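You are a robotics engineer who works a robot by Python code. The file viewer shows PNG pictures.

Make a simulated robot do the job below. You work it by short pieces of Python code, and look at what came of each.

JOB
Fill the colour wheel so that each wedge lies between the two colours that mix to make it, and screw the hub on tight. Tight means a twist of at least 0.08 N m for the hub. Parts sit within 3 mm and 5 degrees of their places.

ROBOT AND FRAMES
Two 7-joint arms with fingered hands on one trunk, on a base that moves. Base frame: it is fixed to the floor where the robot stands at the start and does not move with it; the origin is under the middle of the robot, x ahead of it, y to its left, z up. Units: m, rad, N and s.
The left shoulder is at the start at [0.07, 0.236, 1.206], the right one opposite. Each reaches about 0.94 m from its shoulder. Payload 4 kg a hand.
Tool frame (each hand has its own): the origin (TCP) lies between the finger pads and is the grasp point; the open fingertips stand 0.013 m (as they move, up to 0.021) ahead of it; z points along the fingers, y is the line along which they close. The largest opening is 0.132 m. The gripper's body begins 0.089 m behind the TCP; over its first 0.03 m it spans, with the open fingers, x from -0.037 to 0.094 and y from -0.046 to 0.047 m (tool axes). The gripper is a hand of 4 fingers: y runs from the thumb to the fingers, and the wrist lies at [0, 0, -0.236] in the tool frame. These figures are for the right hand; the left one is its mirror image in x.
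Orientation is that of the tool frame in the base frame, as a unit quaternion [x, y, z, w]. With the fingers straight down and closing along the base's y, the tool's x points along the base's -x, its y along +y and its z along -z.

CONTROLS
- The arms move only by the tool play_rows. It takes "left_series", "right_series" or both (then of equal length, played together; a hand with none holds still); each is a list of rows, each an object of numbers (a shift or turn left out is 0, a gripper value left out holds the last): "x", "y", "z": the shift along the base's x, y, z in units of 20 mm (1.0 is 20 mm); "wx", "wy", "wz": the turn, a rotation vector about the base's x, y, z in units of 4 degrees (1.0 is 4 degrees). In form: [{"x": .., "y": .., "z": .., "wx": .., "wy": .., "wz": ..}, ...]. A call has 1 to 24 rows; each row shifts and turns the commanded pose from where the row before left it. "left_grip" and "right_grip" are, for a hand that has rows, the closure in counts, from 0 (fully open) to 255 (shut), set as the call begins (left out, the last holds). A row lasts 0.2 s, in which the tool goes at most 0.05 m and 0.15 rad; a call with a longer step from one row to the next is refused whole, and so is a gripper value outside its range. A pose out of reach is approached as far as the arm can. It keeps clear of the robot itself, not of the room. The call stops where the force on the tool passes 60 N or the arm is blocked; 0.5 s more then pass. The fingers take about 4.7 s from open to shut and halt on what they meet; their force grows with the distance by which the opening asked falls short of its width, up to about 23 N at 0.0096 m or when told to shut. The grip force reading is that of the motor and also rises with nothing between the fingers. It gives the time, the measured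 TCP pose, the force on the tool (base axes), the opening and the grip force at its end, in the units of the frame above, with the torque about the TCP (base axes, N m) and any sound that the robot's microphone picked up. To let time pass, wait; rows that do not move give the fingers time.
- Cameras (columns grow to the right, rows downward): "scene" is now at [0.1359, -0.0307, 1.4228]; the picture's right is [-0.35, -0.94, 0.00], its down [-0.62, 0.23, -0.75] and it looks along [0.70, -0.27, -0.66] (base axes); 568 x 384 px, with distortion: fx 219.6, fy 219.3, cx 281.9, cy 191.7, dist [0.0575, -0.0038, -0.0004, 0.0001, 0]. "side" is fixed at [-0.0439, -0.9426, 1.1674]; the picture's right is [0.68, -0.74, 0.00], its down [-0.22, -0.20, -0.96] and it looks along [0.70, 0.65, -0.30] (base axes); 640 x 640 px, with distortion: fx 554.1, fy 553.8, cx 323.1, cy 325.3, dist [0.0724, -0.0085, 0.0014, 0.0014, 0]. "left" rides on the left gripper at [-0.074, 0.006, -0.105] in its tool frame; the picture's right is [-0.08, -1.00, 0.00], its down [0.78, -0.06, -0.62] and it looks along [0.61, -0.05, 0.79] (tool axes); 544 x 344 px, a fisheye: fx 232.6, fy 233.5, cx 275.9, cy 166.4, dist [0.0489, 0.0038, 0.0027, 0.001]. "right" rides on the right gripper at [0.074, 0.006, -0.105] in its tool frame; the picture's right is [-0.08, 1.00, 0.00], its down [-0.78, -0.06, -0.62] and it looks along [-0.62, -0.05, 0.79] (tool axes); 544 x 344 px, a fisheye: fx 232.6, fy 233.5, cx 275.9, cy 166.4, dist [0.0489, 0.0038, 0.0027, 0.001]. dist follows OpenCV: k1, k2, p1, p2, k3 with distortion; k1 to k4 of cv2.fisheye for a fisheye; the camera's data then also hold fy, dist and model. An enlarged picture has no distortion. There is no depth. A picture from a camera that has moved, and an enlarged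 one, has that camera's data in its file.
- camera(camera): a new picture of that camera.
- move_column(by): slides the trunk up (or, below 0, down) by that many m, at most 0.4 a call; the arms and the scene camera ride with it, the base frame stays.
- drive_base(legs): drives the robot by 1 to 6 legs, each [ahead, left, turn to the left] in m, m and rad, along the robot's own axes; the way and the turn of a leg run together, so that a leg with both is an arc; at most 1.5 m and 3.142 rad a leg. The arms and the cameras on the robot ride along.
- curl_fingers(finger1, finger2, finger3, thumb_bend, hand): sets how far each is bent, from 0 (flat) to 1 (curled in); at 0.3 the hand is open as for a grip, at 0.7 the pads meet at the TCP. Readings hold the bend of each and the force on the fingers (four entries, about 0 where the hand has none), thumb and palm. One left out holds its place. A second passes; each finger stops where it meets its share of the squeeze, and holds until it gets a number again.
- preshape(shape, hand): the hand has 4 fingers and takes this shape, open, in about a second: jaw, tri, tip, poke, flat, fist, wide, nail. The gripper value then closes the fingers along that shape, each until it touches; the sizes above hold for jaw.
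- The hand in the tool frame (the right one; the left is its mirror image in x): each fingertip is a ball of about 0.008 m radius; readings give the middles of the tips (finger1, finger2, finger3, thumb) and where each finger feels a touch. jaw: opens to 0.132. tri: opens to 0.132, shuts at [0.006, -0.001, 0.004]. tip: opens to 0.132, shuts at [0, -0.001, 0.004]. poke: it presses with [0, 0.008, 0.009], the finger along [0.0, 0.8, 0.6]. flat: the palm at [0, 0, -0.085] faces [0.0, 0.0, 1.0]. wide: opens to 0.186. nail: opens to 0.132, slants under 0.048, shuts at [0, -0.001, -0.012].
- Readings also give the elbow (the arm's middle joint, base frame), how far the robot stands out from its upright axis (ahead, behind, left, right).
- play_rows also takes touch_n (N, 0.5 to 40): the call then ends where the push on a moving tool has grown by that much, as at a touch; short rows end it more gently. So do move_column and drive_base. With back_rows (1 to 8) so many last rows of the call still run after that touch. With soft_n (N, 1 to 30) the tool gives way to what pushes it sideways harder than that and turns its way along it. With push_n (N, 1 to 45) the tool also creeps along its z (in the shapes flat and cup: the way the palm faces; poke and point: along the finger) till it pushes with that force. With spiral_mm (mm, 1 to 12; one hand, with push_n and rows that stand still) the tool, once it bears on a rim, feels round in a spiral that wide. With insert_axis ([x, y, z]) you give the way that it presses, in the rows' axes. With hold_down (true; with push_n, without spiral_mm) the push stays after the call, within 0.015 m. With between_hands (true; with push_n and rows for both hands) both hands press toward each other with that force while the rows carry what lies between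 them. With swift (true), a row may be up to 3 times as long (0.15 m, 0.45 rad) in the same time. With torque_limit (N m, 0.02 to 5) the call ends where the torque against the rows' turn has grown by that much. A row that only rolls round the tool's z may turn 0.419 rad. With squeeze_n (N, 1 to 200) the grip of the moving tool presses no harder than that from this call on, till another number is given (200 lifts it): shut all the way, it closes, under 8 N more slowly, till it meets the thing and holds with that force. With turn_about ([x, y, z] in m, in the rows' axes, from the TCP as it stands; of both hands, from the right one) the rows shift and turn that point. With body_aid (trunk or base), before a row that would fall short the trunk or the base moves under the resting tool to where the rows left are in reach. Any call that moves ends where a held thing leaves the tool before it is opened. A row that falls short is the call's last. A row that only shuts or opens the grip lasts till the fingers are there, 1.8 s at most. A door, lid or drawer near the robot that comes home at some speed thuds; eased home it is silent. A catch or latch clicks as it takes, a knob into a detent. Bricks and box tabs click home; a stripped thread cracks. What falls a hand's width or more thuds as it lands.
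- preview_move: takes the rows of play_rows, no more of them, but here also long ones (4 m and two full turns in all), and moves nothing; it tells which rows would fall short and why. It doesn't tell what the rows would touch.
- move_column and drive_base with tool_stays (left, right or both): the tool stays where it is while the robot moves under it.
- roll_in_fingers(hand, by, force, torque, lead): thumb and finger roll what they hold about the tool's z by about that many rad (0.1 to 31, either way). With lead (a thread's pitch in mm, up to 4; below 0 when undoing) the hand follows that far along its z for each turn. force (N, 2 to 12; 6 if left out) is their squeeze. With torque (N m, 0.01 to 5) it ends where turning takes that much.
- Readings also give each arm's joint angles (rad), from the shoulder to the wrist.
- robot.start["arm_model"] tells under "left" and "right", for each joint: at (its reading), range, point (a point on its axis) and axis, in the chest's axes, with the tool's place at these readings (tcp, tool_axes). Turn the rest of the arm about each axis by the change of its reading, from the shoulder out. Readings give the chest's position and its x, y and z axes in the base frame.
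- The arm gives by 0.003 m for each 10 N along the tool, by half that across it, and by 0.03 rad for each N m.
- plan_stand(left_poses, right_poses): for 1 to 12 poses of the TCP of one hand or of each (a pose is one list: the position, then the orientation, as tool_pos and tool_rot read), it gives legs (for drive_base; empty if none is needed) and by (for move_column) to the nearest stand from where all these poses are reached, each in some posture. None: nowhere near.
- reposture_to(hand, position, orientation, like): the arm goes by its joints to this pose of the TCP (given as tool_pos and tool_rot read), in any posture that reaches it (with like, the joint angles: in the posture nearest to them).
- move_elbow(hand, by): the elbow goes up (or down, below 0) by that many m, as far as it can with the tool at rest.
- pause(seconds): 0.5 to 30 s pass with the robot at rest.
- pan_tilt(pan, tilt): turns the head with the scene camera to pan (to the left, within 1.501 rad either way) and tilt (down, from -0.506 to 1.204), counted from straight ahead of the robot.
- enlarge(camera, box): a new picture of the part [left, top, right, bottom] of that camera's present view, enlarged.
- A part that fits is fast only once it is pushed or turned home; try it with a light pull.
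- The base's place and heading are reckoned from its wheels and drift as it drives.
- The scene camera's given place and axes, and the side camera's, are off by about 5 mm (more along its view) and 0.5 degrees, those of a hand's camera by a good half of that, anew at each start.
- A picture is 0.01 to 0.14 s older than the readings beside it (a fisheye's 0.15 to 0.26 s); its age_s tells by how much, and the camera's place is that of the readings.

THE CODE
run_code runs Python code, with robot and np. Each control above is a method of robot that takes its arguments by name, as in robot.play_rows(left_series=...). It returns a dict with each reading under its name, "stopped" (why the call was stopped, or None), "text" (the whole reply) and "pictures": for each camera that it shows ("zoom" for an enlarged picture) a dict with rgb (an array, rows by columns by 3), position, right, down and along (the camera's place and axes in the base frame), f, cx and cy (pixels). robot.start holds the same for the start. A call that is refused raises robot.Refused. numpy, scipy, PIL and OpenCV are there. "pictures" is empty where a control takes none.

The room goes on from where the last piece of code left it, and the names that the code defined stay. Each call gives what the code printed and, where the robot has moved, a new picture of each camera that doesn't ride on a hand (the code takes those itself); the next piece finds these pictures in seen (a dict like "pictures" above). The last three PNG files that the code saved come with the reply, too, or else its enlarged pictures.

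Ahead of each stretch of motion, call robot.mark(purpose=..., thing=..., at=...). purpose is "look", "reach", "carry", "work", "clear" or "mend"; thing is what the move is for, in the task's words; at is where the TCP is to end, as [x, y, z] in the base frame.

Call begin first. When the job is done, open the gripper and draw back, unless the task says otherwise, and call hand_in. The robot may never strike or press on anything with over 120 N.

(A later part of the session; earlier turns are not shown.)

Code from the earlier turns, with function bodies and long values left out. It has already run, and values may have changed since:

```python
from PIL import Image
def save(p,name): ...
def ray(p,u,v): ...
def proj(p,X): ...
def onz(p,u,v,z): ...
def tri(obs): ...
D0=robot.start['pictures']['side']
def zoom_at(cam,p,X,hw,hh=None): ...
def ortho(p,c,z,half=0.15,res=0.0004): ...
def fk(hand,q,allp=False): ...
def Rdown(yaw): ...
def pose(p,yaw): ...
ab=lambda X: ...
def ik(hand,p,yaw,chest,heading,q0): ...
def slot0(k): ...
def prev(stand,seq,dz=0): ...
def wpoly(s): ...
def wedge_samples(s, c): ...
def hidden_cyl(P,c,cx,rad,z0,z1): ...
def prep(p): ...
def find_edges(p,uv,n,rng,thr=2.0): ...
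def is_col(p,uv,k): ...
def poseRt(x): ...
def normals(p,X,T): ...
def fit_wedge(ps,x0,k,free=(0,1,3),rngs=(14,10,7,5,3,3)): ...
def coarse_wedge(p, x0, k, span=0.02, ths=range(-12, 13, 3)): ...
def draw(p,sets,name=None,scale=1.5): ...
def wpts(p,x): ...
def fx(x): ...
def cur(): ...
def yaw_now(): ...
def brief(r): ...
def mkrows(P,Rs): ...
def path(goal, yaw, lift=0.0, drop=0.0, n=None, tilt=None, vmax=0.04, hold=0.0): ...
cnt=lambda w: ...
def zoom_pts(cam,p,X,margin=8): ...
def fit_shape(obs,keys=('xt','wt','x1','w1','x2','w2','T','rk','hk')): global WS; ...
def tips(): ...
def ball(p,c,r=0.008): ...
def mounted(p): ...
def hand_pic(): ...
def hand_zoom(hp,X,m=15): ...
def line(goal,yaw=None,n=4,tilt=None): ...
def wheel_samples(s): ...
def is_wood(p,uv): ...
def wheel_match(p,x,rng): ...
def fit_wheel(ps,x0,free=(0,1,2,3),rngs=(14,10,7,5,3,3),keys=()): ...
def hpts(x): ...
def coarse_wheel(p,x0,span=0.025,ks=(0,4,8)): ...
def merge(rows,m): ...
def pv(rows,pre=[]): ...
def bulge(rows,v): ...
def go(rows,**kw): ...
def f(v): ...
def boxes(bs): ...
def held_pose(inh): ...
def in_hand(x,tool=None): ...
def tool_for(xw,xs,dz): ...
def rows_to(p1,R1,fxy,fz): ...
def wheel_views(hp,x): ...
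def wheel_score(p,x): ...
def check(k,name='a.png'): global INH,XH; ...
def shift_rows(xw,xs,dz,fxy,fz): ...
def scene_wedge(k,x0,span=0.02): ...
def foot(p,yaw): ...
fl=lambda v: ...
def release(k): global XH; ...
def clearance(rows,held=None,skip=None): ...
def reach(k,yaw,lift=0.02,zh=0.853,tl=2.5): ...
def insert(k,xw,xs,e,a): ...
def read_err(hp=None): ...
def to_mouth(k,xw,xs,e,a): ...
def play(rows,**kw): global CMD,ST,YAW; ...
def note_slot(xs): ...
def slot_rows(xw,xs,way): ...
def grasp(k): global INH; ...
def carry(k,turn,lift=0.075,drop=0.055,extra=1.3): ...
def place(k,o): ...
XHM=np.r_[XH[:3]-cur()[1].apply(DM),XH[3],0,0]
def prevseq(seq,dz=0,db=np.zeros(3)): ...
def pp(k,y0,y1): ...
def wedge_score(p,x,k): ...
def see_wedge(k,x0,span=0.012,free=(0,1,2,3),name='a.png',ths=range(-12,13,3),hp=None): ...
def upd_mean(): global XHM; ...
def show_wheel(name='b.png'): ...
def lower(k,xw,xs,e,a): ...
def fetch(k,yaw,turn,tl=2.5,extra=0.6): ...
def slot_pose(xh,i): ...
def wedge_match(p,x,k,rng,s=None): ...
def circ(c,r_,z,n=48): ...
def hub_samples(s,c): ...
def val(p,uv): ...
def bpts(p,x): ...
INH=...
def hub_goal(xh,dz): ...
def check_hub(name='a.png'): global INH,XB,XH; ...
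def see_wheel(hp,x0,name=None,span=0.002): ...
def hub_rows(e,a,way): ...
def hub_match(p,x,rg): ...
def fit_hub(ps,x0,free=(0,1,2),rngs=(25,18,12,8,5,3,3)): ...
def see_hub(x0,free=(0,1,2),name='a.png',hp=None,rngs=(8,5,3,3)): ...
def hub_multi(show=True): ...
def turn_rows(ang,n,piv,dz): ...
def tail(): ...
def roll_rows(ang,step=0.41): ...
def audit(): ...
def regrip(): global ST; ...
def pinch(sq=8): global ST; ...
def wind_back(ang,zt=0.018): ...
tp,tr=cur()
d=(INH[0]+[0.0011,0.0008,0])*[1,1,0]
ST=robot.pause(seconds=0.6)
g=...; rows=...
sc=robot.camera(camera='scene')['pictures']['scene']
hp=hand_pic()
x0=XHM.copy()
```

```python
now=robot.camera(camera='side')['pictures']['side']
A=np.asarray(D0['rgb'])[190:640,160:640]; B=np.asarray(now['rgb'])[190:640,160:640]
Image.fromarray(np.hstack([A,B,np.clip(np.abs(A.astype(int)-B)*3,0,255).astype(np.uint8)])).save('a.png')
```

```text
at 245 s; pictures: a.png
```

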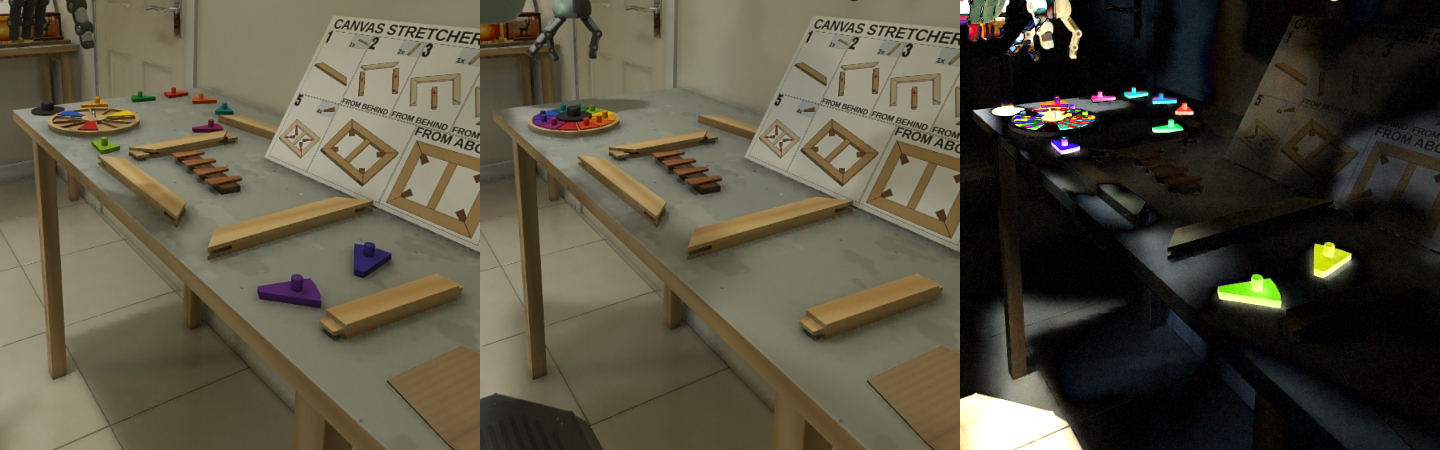

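Request:
hand_in()

```text
Handed in.
```

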